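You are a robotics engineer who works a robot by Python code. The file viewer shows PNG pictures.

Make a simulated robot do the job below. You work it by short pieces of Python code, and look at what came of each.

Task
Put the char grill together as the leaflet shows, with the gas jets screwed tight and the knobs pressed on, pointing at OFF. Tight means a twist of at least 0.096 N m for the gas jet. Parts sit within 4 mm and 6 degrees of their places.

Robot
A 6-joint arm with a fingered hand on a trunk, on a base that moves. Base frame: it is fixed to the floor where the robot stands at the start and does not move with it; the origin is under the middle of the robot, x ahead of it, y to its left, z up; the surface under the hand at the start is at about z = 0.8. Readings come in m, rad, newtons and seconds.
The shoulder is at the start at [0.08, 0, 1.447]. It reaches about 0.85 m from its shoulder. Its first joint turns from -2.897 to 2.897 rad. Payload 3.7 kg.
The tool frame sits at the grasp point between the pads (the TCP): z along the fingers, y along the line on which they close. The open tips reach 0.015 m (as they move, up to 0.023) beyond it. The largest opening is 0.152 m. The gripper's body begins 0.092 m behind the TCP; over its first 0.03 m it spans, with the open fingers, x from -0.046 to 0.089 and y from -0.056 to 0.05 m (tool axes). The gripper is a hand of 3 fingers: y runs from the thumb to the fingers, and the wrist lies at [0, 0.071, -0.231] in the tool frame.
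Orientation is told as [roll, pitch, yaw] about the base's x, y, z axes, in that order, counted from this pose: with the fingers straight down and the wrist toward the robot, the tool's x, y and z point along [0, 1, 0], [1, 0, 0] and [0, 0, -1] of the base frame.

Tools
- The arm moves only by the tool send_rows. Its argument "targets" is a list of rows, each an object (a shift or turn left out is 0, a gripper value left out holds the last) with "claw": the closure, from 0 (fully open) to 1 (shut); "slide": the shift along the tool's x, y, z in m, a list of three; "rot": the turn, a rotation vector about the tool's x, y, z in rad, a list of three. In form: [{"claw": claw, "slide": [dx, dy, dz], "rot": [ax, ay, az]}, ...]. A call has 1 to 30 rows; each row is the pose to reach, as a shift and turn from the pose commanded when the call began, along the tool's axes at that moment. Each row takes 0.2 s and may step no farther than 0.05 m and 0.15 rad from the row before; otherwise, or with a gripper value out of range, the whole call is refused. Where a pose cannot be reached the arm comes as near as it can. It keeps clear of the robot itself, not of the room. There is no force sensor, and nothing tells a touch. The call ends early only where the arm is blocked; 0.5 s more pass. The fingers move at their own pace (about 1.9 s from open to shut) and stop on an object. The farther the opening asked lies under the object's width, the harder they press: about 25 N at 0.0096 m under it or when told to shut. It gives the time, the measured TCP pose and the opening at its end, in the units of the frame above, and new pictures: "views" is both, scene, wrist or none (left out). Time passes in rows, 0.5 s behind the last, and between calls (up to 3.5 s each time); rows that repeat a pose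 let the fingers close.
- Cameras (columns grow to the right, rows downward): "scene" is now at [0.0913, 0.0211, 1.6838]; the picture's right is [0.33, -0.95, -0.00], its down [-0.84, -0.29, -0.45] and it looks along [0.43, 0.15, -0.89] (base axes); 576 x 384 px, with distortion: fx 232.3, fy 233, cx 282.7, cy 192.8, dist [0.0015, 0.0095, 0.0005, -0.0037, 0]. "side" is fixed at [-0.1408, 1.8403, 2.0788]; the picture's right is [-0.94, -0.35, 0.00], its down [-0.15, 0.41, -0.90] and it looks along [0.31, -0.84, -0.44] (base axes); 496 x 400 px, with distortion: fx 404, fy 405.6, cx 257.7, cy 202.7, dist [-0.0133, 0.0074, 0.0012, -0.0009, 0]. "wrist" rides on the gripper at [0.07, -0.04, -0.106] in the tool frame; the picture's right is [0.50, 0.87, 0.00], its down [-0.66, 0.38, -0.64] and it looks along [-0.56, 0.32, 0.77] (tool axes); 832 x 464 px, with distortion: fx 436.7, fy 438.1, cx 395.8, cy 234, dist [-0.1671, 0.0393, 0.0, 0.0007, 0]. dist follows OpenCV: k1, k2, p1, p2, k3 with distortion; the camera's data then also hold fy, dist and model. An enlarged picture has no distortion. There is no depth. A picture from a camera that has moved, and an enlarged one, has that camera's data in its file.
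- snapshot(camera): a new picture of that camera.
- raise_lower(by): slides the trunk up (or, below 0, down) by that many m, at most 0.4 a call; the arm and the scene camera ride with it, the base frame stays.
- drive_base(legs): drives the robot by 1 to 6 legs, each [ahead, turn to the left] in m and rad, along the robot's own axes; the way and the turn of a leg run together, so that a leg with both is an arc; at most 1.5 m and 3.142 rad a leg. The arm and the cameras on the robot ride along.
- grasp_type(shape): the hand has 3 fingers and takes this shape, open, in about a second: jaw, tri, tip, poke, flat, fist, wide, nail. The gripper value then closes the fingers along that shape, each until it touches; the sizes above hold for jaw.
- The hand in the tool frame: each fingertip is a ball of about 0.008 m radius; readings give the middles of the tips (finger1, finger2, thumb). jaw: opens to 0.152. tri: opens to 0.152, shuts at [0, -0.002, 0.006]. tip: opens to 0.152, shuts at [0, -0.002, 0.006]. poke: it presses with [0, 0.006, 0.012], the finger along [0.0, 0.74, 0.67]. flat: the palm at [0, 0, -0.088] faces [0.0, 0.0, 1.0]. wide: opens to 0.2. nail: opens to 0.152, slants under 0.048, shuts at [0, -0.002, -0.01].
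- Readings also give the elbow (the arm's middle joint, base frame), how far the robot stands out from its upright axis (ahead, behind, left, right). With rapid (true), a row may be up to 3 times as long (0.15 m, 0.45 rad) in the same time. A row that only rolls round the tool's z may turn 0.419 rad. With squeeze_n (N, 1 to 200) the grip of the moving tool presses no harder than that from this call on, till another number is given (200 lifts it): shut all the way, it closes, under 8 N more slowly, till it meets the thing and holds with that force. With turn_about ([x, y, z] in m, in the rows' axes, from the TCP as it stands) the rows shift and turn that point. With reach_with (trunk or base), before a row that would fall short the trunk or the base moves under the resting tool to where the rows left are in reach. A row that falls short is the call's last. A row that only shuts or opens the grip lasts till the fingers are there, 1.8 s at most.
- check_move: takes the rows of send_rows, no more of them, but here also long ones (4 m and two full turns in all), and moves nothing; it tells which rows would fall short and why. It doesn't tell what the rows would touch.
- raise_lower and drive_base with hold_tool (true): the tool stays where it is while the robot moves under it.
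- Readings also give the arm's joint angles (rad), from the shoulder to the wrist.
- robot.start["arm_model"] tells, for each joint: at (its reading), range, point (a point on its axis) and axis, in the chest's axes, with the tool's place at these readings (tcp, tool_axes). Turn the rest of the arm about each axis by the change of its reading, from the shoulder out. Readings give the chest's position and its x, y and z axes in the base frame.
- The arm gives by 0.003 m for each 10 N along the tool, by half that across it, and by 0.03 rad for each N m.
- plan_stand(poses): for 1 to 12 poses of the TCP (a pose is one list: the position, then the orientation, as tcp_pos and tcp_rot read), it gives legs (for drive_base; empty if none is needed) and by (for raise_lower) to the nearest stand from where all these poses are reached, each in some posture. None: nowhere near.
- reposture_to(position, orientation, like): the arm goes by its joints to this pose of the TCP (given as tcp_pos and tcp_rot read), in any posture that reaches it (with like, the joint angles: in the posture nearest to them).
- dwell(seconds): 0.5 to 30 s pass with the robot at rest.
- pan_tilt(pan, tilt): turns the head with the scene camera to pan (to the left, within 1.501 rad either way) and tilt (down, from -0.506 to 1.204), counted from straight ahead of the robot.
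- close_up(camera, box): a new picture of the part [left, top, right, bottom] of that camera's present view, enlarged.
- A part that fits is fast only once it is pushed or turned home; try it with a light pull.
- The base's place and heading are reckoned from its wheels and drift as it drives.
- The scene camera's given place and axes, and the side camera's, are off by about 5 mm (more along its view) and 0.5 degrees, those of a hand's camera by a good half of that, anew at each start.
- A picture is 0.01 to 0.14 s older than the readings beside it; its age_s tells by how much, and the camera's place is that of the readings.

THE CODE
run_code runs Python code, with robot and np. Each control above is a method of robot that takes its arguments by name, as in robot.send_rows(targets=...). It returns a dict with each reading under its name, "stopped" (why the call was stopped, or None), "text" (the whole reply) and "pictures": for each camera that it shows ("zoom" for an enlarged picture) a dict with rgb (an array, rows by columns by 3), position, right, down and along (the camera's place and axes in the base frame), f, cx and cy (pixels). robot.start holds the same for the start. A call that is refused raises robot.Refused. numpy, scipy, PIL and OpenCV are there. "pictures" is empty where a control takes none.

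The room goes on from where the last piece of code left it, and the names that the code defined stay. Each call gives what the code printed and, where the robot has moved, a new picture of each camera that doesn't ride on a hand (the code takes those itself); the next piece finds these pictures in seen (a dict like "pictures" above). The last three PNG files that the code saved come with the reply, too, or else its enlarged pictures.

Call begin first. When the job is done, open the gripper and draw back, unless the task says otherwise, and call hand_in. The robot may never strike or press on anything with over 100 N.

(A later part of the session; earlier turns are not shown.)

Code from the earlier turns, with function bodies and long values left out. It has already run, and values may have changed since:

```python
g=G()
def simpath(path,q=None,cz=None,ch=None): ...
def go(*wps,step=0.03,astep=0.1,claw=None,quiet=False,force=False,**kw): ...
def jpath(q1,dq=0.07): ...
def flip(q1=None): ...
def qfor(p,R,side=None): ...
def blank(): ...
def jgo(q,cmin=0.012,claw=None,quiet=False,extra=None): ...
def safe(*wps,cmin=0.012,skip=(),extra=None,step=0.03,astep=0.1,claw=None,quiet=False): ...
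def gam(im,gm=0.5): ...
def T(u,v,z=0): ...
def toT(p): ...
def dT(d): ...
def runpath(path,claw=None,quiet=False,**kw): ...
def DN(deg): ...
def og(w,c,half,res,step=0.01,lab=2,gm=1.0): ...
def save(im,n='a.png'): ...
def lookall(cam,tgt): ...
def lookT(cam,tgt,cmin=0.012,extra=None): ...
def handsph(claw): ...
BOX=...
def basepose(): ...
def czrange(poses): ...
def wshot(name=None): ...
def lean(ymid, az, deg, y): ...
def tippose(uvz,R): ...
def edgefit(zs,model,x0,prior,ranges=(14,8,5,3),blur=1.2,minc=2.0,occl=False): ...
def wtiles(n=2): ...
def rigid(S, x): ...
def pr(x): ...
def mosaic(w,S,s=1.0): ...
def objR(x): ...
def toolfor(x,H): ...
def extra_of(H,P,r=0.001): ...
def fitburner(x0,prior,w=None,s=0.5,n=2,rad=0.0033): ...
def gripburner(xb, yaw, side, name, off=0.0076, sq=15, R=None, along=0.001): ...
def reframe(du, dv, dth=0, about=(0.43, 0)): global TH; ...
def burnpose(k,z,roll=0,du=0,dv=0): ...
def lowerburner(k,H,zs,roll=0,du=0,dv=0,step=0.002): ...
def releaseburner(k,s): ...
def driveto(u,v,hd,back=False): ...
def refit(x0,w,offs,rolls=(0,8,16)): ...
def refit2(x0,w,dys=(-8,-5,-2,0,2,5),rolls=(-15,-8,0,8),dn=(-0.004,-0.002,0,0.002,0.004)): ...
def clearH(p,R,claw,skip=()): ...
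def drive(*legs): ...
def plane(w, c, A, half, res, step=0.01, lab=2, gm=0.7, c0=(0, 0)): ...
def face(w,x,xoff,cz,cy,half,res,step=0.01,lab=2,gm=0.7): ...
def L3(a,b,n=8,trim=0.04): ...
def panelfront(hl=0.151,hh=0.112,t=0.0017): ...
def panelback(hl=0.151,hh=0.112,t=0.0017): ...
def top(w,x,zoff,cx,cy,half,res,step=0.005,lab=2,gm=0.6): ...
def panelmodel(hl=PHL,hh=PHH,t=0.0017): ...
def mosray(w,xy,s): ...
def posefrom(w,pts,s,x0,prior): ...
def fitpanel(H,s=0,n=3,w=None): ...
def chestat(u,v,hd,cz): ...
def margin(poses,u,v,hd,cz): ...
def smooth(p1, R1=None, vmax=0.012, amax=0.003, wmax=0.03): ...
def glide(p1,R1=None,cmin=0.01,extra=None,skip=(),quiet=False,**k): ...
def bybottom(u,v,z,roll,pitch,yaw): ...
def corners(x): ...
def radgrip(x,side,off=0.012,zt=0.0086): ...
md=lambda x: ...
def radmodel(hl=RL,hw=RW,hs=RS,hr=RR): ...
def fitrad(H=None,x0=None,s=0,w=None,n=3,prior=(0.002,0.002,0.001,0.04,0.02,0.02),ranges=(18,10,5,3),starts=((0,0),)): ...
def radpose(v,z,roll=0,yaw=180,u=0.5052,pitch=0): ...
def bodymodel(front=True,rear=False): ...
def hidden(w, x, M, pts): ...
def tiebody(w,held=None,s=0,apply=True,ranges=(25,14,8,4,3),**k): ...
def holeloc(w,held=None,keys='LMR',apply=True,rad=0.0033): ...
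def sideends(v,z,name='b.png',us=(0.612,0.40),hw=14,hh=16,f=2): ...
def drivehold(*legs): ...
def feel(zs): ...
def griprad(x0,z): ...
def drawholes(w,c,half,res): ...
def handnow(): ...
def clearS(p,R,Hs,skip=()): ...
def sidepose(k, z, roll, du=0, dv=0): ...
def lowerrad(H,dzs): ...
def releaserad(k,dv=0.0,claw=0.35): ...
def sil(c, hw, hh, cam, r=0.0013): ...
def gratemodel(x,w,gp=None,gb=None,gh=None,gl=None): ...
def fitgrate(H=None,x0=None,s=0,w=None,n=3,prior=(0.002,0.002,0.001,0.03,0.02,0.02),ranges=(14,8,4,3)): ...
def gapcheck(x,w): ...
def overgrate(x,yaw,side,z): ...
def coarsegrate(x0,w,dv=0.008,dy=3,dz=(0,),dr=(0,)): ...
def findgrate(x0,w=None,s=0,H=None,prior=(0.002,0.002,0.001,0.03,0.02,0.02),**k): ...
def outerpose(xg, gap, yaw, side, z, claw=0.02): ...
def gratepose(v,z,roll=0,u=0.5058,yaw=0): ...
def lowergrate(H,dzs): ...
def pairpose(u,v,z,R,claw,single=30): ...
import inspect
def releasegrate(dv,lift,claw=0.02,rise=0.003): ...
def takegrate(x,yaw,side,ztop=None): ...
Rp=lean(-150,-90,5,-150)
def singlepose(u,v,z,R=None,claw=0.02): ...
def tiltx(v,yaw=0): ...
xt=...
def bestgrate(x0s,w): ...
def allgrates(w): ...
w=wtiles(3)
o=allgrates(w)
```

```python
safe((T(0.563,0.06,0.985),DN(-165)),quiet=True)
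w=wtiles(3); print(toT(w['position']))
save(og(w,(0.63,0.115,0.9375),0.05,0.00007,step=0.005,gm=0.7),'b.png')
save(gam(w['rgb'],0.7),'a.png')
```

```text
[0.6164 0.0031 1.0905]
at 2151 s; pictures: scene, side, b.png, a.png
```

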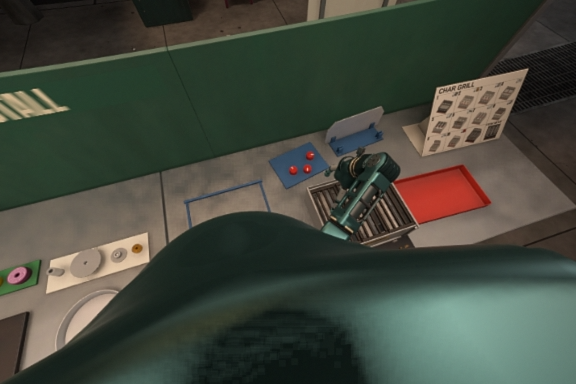

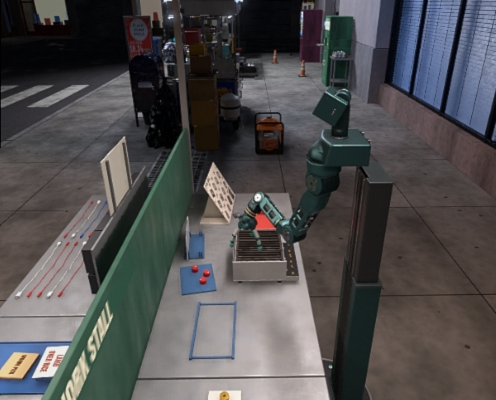

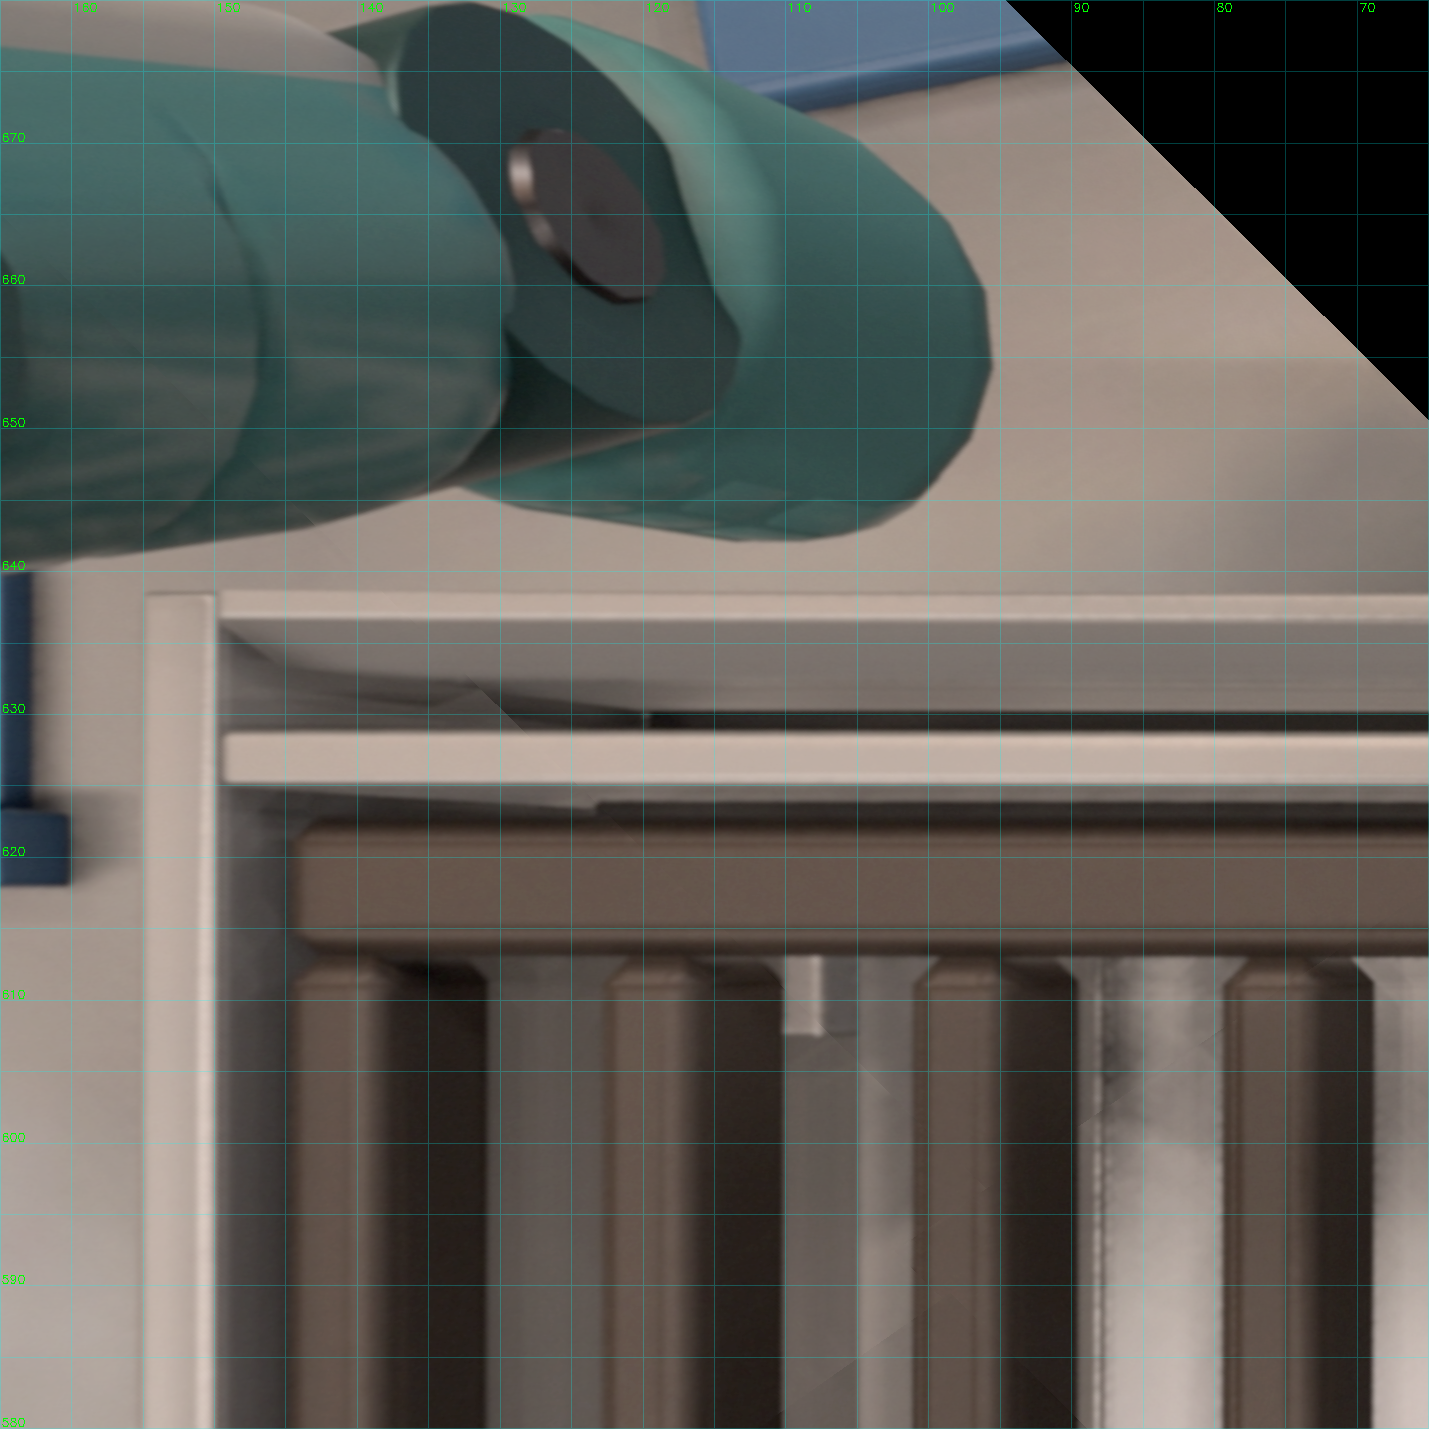

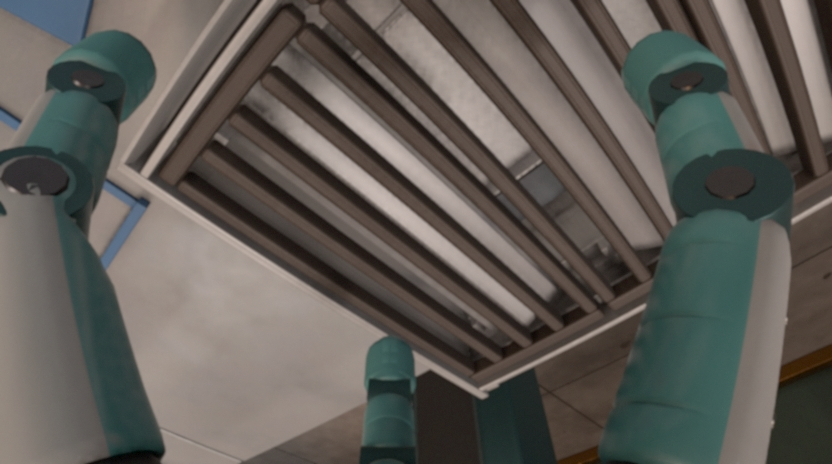

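```python
import types
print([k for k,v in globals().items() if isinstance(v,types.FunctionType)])
for k in ['wall','rack','guard','guardL1','leaflet','mat','wallB']: print(k,BOX[k])
print(handsph(0.8).round(3))
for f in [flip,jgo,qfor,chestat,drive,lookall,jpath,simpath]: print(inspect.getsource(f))
blank()
```

```text
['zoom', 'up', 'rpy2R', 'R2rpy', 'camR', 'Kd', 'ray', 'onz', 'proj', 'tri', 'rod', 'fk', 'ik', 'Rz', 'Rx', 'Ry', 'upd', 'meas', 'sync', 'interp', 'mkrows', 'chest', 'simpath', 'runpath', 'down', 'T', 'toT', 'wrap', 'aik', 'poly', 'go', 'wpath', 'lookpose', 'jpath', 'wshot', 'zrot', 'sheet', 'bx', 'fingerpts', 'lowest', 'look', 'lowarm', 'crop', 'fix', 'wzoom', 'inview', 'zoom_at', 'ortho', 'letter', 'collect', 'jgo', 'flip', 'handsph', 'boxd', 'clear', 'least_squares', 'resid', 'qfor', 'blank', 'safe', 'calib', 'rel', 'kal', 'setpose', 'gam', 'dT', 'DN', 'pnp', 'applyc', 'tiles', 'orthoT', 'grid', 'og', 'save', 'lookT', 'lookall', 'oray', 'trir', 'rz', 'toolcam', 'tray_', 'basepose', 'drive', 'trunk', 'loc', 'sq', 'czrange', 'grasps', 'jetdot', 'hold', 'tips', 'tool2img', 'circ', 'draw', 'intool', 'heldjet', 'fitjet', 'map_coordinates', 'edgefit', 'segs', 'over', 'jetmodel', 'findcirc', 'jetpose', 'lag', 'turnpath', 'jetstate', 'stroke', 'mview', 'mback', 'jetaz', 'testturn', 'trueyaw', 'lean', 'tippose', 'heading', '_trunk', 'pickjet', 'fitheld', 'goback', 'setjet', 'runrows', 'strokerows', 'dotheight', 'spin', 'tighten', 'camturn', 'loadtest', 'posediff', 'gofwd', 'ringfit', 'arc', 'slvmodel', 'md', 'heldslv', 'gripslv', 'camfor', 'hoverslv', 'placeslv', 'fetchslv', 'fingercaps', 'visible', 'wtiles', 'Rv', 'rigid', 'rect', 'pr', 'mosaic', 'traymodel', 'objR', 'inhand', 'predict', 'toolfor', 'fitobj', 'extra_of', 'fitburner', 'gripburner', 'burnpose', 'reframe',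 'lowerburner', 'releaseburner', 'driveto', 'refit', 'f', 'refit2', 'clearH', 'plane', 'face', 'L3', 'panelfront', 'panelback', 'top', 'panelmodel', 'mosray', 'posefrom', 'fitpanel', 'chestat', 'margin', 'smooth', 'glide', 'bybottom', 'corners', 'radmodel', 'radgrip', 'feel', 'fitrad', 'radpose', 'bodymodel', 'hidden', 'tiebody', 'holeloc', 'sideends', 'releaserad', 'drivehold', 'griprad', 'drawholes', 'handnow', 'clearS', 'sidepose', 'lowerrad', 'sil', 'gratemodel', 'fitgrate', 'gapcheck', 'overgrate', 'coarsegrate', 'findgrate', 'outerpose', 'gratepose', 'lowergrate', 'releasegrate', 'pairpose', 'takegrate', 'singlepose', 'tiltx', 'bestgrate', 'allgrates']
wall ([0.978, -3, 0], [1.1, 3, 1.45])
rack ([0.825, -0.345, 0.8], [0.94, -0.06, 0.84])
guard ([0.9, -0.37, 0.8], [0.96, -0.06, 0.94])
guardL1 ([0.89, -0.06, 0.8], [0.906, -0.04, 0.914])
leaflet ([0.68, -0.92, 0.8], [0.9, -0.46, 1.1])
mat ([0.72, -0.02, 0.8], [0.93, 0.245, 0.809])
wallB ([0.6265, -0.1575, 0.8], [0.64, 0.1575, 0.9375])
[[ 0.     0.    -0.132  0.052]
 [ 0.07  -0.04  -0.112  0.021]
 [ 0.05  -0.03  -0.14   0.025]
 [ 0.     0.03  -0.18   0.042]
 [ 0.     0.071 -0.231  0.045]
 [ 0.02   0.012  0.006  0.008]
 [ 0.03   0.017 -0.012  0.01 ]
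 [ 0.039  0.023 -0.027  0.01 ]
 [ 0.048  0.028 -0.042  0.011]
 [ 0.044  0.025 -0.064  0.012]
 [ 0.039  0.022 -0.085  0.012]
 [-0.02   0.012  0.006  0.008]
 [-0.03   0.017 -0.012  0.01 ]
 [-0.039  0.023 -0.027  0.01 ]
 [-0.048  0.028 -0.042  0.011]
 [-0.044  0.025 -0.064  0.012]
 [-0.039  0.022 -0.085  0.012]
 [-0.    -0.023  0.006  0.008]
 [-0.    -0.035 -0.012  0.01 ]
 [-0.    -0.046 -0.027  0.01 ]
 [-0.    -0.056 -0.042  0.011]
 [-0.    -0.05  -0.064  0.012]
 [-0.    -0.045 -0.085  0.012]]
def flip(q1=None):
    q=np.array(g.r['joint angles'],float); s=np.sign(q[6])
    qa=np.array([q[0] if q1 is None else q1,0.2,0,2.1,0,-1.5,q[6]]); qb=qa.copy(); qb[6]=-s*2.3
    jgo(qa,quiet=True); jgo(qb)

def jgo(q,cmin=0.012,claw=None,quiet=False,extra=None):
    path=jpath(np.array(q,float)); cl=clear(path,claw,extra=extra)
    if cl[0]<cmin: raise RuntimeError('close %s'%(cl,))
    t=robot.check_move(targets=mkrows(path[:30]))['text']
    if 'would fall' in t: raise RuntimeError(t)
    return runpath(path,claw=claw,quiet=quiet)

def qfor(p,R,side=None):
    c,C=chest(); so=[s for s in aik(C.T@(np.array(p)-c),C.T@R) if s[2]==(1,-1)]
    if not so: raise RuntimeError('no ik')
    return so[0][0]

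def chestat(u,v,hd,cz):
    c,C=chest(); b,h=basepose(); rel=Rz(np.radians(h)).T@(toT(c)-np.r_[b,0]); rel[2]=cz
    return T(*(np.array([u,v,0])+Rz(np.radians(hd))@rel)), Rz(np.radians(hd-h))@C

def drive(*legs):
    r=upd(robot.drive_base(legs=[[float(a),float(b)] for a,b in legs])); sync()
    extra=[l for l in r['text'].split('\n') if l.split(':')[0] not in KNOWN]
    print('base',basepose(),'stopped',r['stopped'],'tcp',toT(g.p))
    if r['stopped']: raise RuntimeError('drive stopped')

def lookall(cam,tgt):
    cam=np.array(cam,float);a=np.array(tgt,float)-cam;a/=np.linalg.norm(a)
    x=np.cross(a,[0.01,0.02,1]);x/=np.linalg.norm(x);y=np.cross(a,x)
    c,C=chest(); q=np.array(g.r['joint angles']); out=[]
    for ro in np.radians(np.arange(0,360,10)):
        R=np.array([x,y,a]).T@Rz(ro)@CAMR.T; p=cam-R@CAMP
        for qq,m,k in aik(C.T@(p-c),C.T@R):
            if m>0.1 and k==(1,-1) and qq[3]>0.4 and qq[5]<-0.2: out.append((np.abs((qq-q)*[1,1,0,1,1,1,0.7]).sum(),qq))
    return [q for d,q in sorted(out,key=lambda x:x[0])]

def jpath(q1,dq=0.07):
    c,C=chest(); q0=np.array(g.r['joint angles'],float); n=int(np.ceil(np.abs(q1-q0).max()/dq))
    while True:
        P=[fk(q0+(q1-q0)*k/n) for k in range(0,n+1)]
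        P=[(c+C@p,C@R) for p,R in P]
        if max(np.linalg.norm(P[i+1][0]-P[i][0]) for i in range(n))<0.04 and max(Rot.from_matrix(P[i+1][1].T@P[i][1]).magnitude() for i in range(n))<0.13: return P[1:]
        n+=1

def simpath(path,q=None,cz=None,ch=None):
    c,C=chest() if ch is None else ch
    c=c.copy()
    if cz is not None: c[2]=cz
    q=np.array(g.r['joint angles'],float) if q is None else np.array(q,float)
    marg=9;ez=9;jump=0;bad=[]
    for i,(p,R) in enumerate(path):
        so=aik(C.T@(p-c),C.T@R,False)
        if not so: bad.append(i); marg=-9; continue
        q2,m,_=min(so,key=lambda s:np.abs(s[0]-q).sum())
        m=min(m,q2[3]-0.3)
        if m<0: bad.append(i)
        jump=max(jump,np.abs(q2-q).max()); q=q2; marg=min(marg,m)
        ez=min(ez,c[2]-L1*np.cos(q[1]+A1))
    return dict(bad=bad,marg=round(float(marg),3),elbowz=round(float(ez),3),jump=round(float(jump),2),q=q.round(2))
at 2151 s; pictures: a.png
```

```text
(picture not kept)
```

```python
safe((T(0.55,0.08,1.02),DN(-150)),(T(0.58,0.30,1.05),DN(-140)),quiet=True)
print(g.r['joint angles'])
jgo([0.3+0*g.r['joint angles'][0],0.2,0,2.1,0,-1.5,g.r['joint angles'][6]]) if False else None
print(basepose(), g.r['elbow'] if 'elbow' in g.r else g.r.keys())
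for yaw in (-120,-180,-60,120):
  for ln in (0,10,20):
    R=lean(yaw+5.5,185.5,ln,yaw+5.5); p=tippose([0.91,-0.2,0.915],R)[0]
    print(yaw,ln,clearH(p,R,0.75,skip=('guard',))[:2],[ (v,[margin([(p,R)],0.2,v,0,cz)[0] for cz in (1.3,1.38,1.46)]) for v in (-0.3,-0.15,0,0.1)])
blank()
```

```text
[0.473, 0.106, 0.0, 2.208, 0.682, -1.915, 2.33]
(array([0.1872, 0.3904]), np.float64(-0.8335308054559196)) [0.2384, 0.4052, 1.1303]
-120 0 [('wall', (-33.3, 1)), ('rack', (66.5, 5))] [(-0.3, [-1, -1, -1]), (-0.15, [-1, -1, -1]), (0, [-1, -1, -1]), (0.1, [-1, -1, -1])]
-120 10 [('wall', (-11.7, 1)), ('rack', (61.8, 11))] [(-0.3, [0.54, -0.04, -1]), (-0.15, [0.4, -1, -1]), (0, [-1, -1, -1]), (0.1, [-1, -1, -1])]
-120 20 [('wall', (11.7, 1)), ('rack', (57.3, 11))] [(-0.3, [0.77, 0.55, -1]), (-0.15, [0.62, 0.41, -1]), (0, [-1, -1, -1]), (0.1, [-1, -1, -1])]
-180 0 [('wall', (-1.0, 20)), ('rack', (66.5, 5))] [(-0.3, [-1, -1, -1]), (-0.15, [0.07, 0.14, -1]), (0, [-1, -1, -1]), (0.1, [-1, -1, -1])]
-180 10 [('wall', (8.1, 20)), ('rack', (64.2, 5))] [(-0.3, [-1, -1, -1]), (-0.15, [0.08, 0.15, -1]), (0, [0.43, -1, -1]), (0.1, [-1, -1, -1])]
-180 20 [('wall', (18.8, 20)), ('rack', (61.9, 5))] [(-0.3, [-1, 0.0, 0.21]), (-0.15, [0.12, 0.22, 0.33]), (0, [0.49, 0.43, -1]), (0.1, [0.19, -1, -1])]
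-60 0 [('wall', (-18.2, 4)), ('rack', (66.5, 5))] [(-0.3, [-1, -1, -1]), (-0.15, [-1, -1, -1]), (0, [-1, -1, -1]), (0.1, [-1, -1, -1])]
-60 10 [('wall', (8.1, 8)), ('rack', (64.2, 11))] [(-0.3, [-1, -1, -1]), (-0.15, [-1, -1, -1]), (0, [-1, -1, -1]), (0.1, [-1, -1, -1])]
-60 20 [('wall', (18.8, 8)), ('rack', (61.9, 11))] [(-0.3, [0.08, -1, -1]), (-0.15, [-1, -1, -1]), (0, [-1, -1, -1]), (0.1, [-1, -1, -1])]
120 0 [('wall', (16.0, 0)), ('rack', (66.5, 5))] [(-0.3, [-1, -1, -1]), (-0.15, [0.12, -1, -1]), (0, [-1, -1, -1]), (0.1, [-1, -1, -1])]
120 10 [('wall', (31.9, 20)), ('rack', (61.8, 5))] [(-0.3, [0.43, -1, -1]), (-0.15, [0.66, 0.33, -1]), (0, [0.47, -1, -1]), (0.1, [-1, -1, -1])]
120 20 [('wall', (41.2, 20)), ('rack', (57.3, 5))] [(-0.3, [0.7, 0.44, -1]), (-0.15, [0.8, 0.66, -1]), (0, [0.7, 0.46, -1]), (0.1, [0.4, -1, -1])]
at 2153 s; pictures: scene, side, a.png
```

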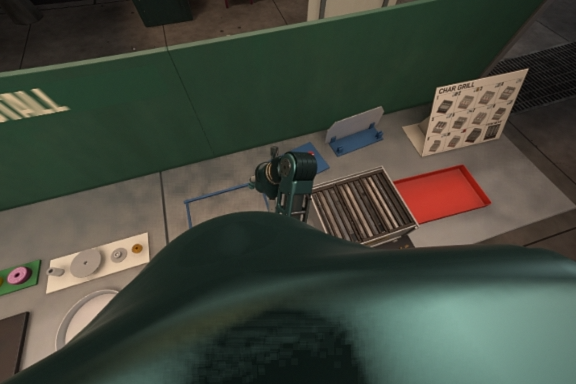

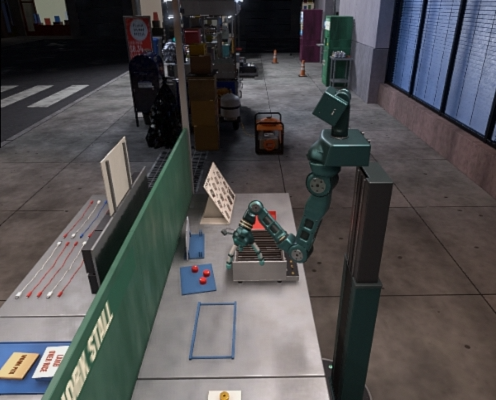

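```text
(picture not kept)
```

```python
def gpose(u,v,z,yaw,ln,py=0):
    R=lean(yaw+py,180+py,ln,yaw+py); return tippose([u,v,z],R)
for yaw,ln in [(120,10),(120,15),(-180,20),(-180,15),(-120,25)]:
    pk=[gpose(0.91,-0.2,0.915,yaw,ln,5.5),gpose(0.91,-0.2,0.97,yaw,ln,5.5)]; pl=[gpose(0.631,0,1.01,yaw,ln),gpose(0.631,0,1.07,yaw,ln)]
    print(yaw,ln)
    for v in (-0.3,-0.2,-0.1,0,0.1):
        a=max((margin(pk,0.2,v,0,cz)[0],round(cz,2)) for cz in np.arange(1.2,1.481,0.02)); b=max((margin(pl,0.2,v,0,cz)[0],round(cz,2)) for cz in np.arange(1.2,1.481,0.02))
        print('   ',v,'pick',a[0],float(a[1]),'place',b[0],float(b[1]))
blank()
```

```text
120 10
    -0.3 pick 0.49 1.28 place -1 1.48
    -0.2 pick 0.58 1.32 place -1 1.48
    -0.1 pick 0.65 1.3 place 0.04 1.48
    0 pick 0.57 1.26 place 0.18 1.48
    0.1 pick 0.23 1.2 place 0.31 1.48
120 15
    -0.3 pick 0.55 1.32 place -1 1.48
    -0.2 pick 0.67 1.34 place -1 1.48
    -0.1 pick 0.72 1.32 place 0.1 1.48
    0 pick 0.62 1.3 place 0.26 1.48
    0.1 pick 0.45 1.22 place 0.27 1.48
-180 20
    -0.3 pick 0.03 1.46 place 0.58 1.48
    -0.2 pick 0.12 1.48 place 0.41 1.48
    -0.1 pick 0.39 1.44 place 0.23 1.48
    0 pick 0.51 1.36 place -1 1.48
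    0.1 pick 0.51 1.22 place 0.22 1.48
-180 15
    -0.3 pick -0.01 1.46 place 0.52 1.48
    -0.2 pick 0.06 1.46 place 0.42 1.48
    -0.1 pick 0.3 1.42 place 0.2 1.48
    0 pick 0.43 1.34 place -1 1.48
    0.1 pick 0.39 1.2 place 0.18 1.48
-120 25
    -0.3 pick 0.78 1.34 place 0.25 1.36
    -0.2 pick 0.71 1.36 place 0.32 1.48
    -0.1 pick 0.59 1.34 place 0.21 1.48
    0 pick 0.44 1.26 place 0.22 1.48
    0.1 pick -1 1.48 place 0.23 1.48
at 2153 s; pictures: a.png
```

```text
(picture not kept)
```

```python
for yaw,ln in [(120,0),(120,5),(120,8),(-180,10)]:
    pk=[gpose(0.91,-0.2,0.915,yaw,ln,5.5),gpose(0.91,-0.2,0.97,yaw,ln,5.5)]; pl=[gpose(0.631,0,1.01,yaw,ln),gpose(0.631,0,1.07,yaw,ln)]
    print(yaw,ln)
    for v in (-0.25,-0.15,-0.05,0.02):
        a=max((margin(pk,0.21,v,0,cz)[0],round(cz,2)) for cz in np.arange(1.2,1.481,0.02))
        bs=[max((margin(pl,u,v,0,cz)[0],round(cz,2)) for cz in np.arange(1.3,1.481,0.03)) for u in (0.21,0.12,0.05,-0.02)]
        print('   ',v,'pick',a[0],float(a[1]),'place',[(b[0],float(b[1])) for b in bs])
blank()
```

```text
120 0
    -0.25 pick 0.38 1.22 place [(-1, 1.48), (0.05, 1.48), (0.2, 1.45), (-1, 1.48)]
    -0.15 pick 0.47 1.26 place [(-1, 1.48), (0.05, 1.48), (0.22, 1.48), (0.27, 1.39)]
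    -0.05 pick 0.48 1.2 place [(-1, 1.48), (0.12, 1.48), (0.26, 1.48), (0.39, 1.45)]
    0.02 pick 0.25 1.2 place [(0.07, 1.48), (0.18, 1.48), (0.31, 1.48), (0.5, 1.48)]
120 5
    -0.25 pick 0.47 1.3 place [(-1, 1.48), (0.07, 1.48), (0.27, 1.48), (0.16, 1.3)]
    -0.15 pick 0.55 1.3 place [(-1, 1.48), (0.09, 1.48), (0.24, 1.48), (0.38, 1.45)]
    -0.05 pick 0.58 1.26 place [(0.03, 1.48), (0.16, 1.48), (0.29, 1.48), (0.47, 1.48)]
    0.02 pick 0.5 1.22 place [(0.13, 1.48), (0.24, 1.48), (0.35, 1.48), (0.52, 1.48)]
120 8
    -0.25 pick 0.53 1.32 place [(-1, 1.48), (0.09, 1.48), (0.27, 1.48), (0.25, 1.33)]
    -0.15 pick 0.6 1.32 place [(-1, 1.48), (0.11, 1.48), (0.26, 1.48), (0.39, 1.45)]
    -0.05 pick 0.62 1.28 place [(0.07, 1.48), (0.2, 1.48), (0.32, 1.48), (0.48, 1.48)]
    0.02 pick 0.53 1.26 place [(0.17, 1.48), (0.27, 1.48), (0.38, 1.48), (0.54, 1.48)]
-180 10
    -0.25 pick -1 1.48 place [(0.44, 1.48), (0.42, 1.48), (0.4, 1.48), (0.42, 1.48)]
    -0.15 pick 0.15 1.44 place [(0.29, 1.48), (0.22, 1.48), (0.19, 1.48), (0.19, 1.48)]
    -0.05 pick 0.36 1.4 place [(0.03, 1.48), (-1, 1.48), (-1, 1.48), (-1, 1.48)]
    0.02 pick 0.42 1.32 place [(-1, 1.48), (-1, 1.48), (-1, 1.48), (-1, 1.48)]
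at 2153 s; pictures: a.png
```

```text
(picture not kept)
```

```python
flip(0.0)
print(g.r['joint angles'],toT(g.p))
drive([-0.07,0])
b,h=basepose(); drive([0,np.radians(-90-h)])
b,h=basepose(); drive([b[1]+0.05,0])
b,h=basepose(); drive([0,np.radians(-h)])
w=wshot(); save(gam(w['rgb'],0.7),'a.png')
```

```text
at T [0.7076 0.454  1.0846] yaw 144.6 d [ 0.3  0.4 -0.5] da [2. 2. 3.] w 0.1482 cz 1.464
[0.003, 0.201, 0.0, 2.1, 0.003, -1.501, -2.302] [0.7074 0.4537 1.0849]
base (array([0.1206, 0.3901]), np.float64(-0.43246034886436213)) stopped None tcp [0.637  0.4556 1.0866]
base (array([0.1232, 0.3926]), np.float64(-93.76728517567547)) stopped None tcp [ 0.154  -0.1301  1.0848]
base (array([ 0.0977, -0.05  ]), np.float64(-93.36621471908389)) stopped None tcp [ 0.136  -0.5713  1.0839]
base (array([ 0.0952, -0.0477]), np.float64(-0.8335308054559196)) stopped None tcp [0.6139 0.0128 1.0861]
at 2184 s; pictures: scene, side, a.png
```

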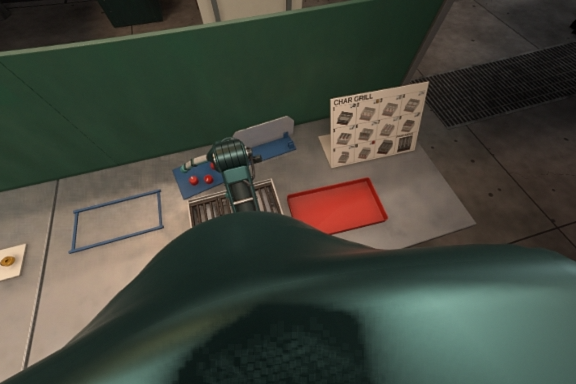

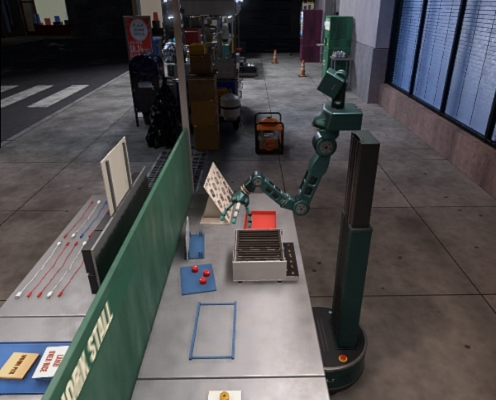

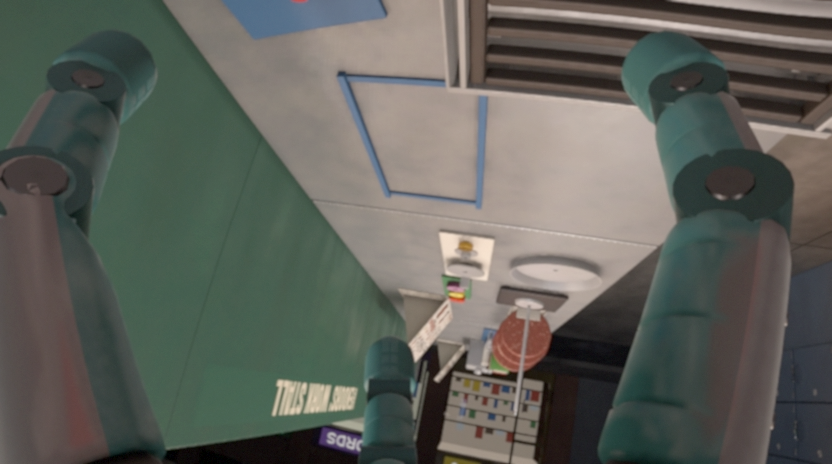

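```python
for c in [(0.50,-0.10,1.05),(0.52,-0.10,1.03),(0.54,-0.08,1.03)]:
    print(c,czrange([tippose(c,lean(120,180,5,120))])[-3:])
safe(tippose((0.52,-0.10,1.03),lean(120,180,5,120)))
w=wtiles(3); print(toT(w['position']))
save(og(w,(0.52,0.0,0.9375),0.19,0.00025,gm=0.7),'b.png')
```

```text
(0.5, -0.1, 1.05) [(1.46, 0.17), (1.47, 0.2), (1.48, 0.24)]
(0.52, -0.1, 1.03) [(1.46, 0.25), (1.47, 0.28), (1.48, 0.31)]
(0.54, -0.08, 1.03) [(1.46, 0.23), (1.47, 0.26), (1.48, 0.29)]
at T [ 0.5201 -0.0998  1.0349] yaw 119.8 d [ 0.6  0.2 -1.1] da [-0.  2. -2.] w 0.1482 cz 1.4638
[ 0.4699 -0.1662  1.1368]
at 2186 s; pictures: scene, side, b.png
```

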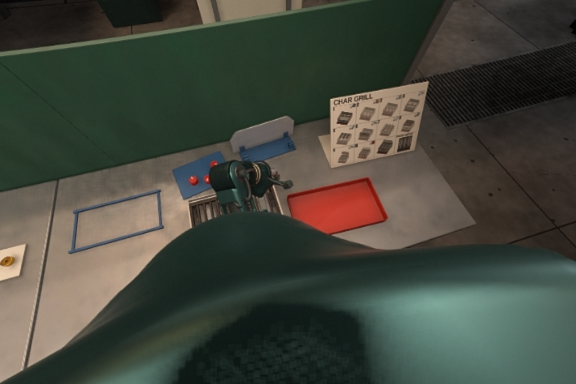

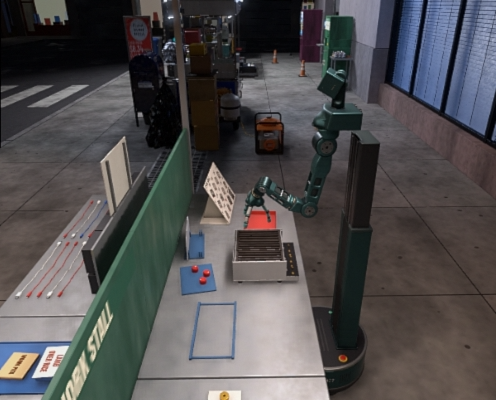

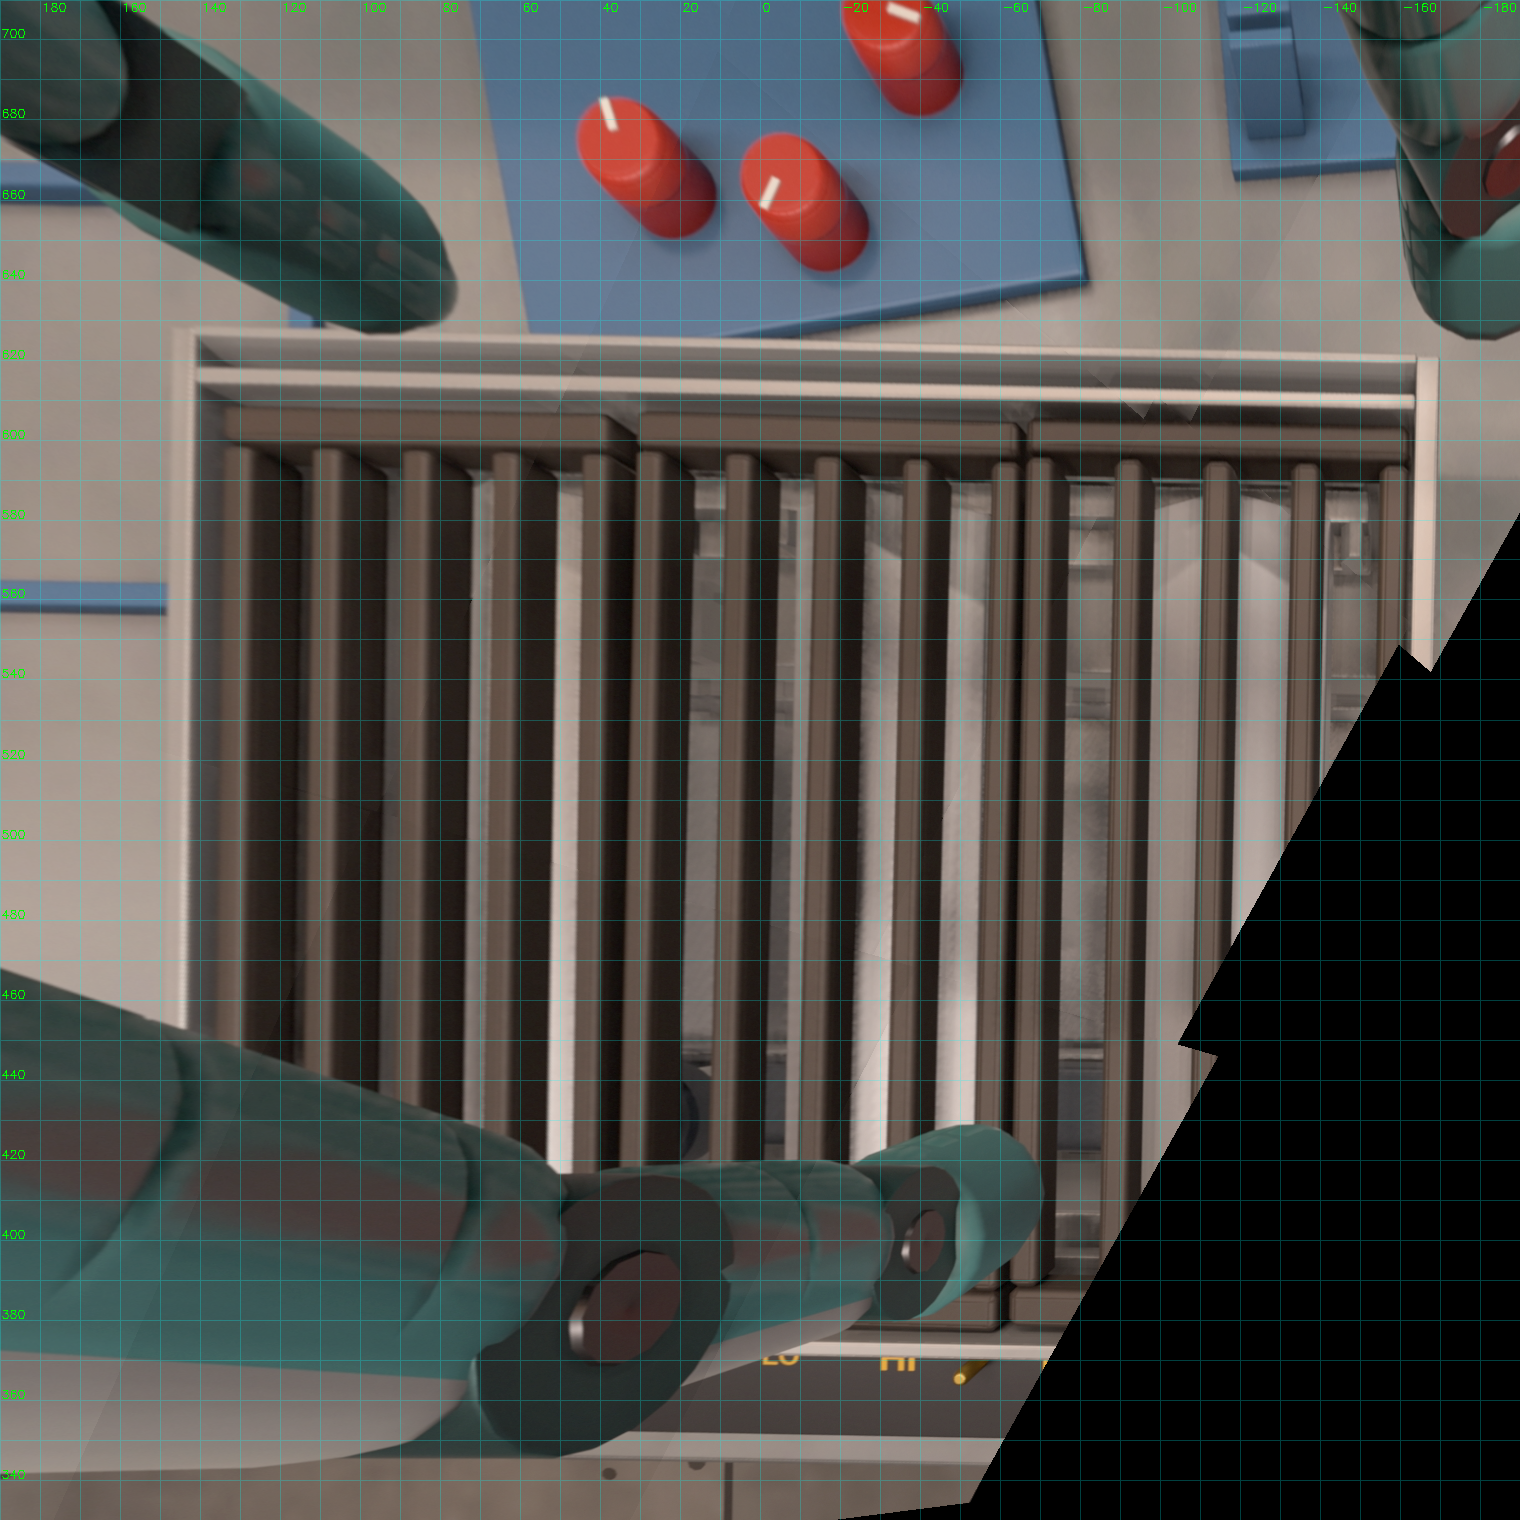

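```python
reframe(-0.0136,-0.0112,-1.2,about=(0.6248,0))
def bodymodel2():
    S=[]
    for s in (1,-1):
        S+=L3([0.378,s*0.1530,0.9370],[0.636,s*0.1530,0.9370],24)+L3([0.378,s*0.1582,0.9370],[0.636,s*0.1582,0.9370],24)
    S+=L3([0.3834,0.14,0.9366],[0.3834,-0.14,0.9366],28)+L3([0.3868,0.14,0.9366],[0.3868,-0.14,0.9366],28)
    for u in (0.6250,0.6286,0.6367,0.6385): S+=L3([u,0.15,0.9370],[u,-0.15,0.9370],28)
    return [(a-[0.5,0,0.9],b-[0.5,0,0.9]) for a,b in S]
def tie2(w,apply=True,s=0,ranges=(14,8,4,3)):
    S=bodymodel2(); x0=np.array([0.5,0,0.9,0,0,0.])
    x,q=edgefit(w['tiles'],lambda x:rigid(S,x),x0,[0.003,0.003,0.0006,0.001,0.001,0.01],ranges=ranges,occl=True); print('body',pr(x),q,'sd',(g.cov*1000).round(1))
    if s: mosaic(w,rigid(S,x),s)
    if apply: reframe(x[0]-0.5,x[1],np.degrees(x[5]),about=(0.5,0))
    return x
w=wtiles(3); tie2(w,s=0.6); print(basepose())
```

```text
body [500.3   0.  899.2] mm, [ 0.19 -0.32  0.07] deg (0.1, 156) sd [0.1 0.1 0.1 0.6 1.7 0.7]
(array([ 0.1093, -0.0468]), np.float64(0.18341699507320766))
at 2186 s; pictures: a.png
```

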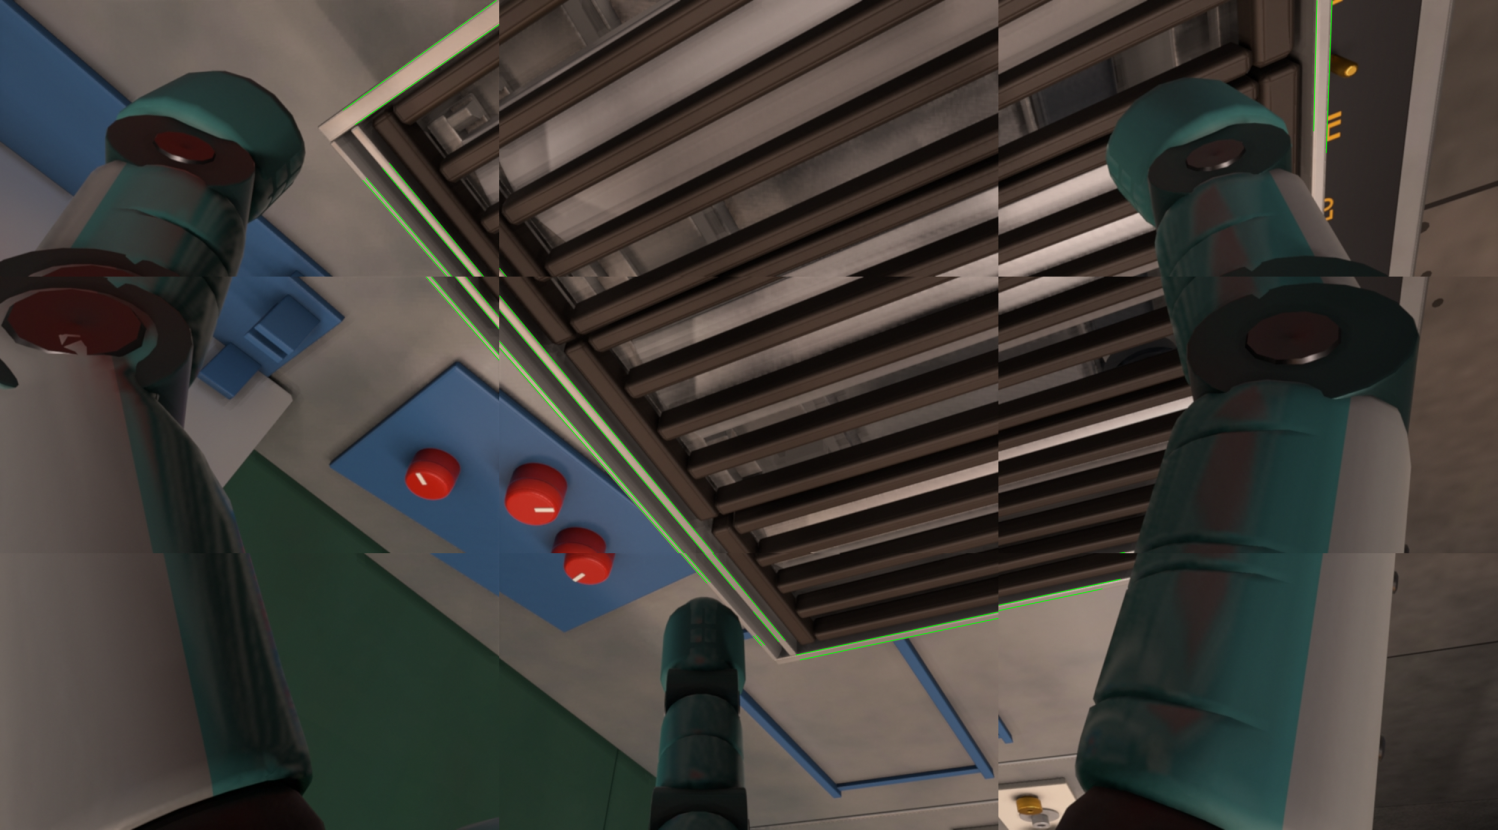

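```python
drive([0.10,0])
lookT((0.64,-0.22,1.10),(0.91,-0.21,0.88))
w=wtiles(3); wA=w; print(toT(w['position']))
save(gam(w['rgb'],0.7),'a.png')
```

```text
base (array([ 0.2134, -0.0517]), np.float64(0.4126001131255371)) stopped None tcp [ 0.6356 -0.0907  1.0349]
at T [ 0.7403 -0.2197  1.0108] yaw 75.8 d [ 0.5 -1.1 -0.4] da [-0. -1.  1.] w 0.1482 cz 1.4642
[ 0.6431 -0.2177  1.0987]
at 2190 s; pictures: scene, side, a.png
```

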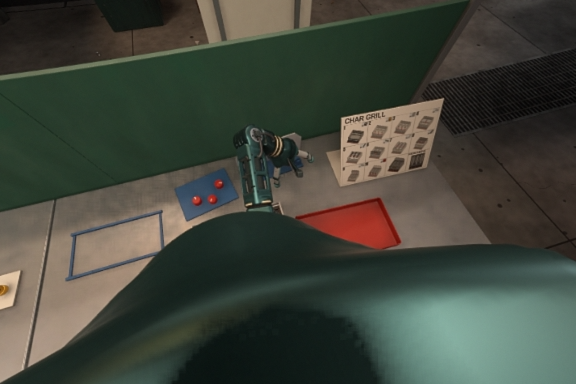

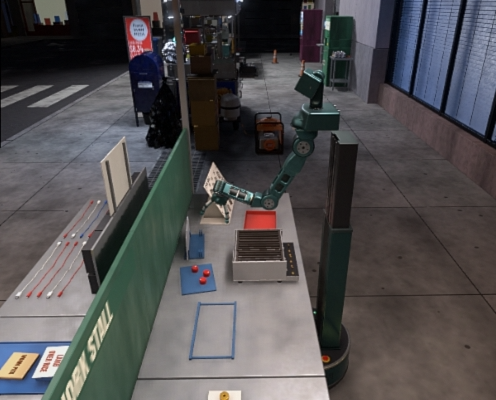

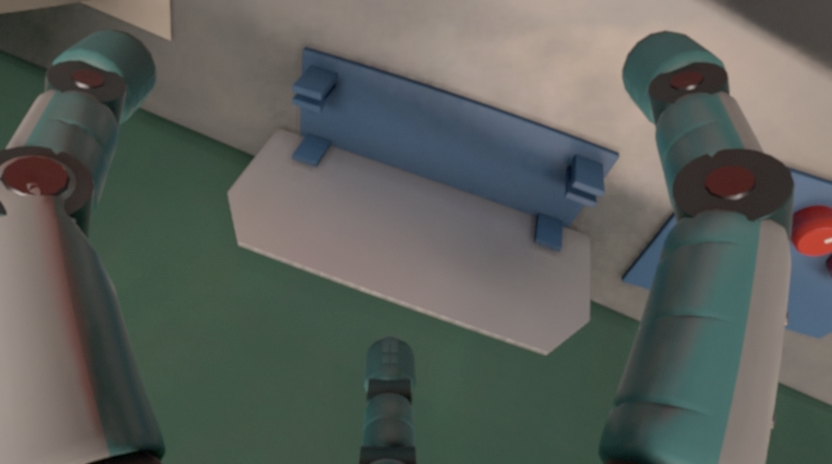

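```python
mosaic(wA,np.zeros((1,2,3))+T(0.9,-0.2,0.9),0.66); import shutil; shutil.copy('a.png','b.png')
lookT((0.72,-0.06,1.16),(0.91,-0.19,0.88))
wB=wtiles(3); print(toT(wB['position']))
mosaic(wB,np.zeros((1,2,3))+T(0.9,-0.2,0.9),0.66)
```

```text
at T [ 0.7862 -0.1126  1.0579] yaw 125.0 d [-1.2  1.   0.1] da [1. 1. 4.] w 0.1482 cz 1.4642
[ 0.7197 -0.0589  1.1562]
at 2193 s; pictures: scene, side, b.png, a.png
```

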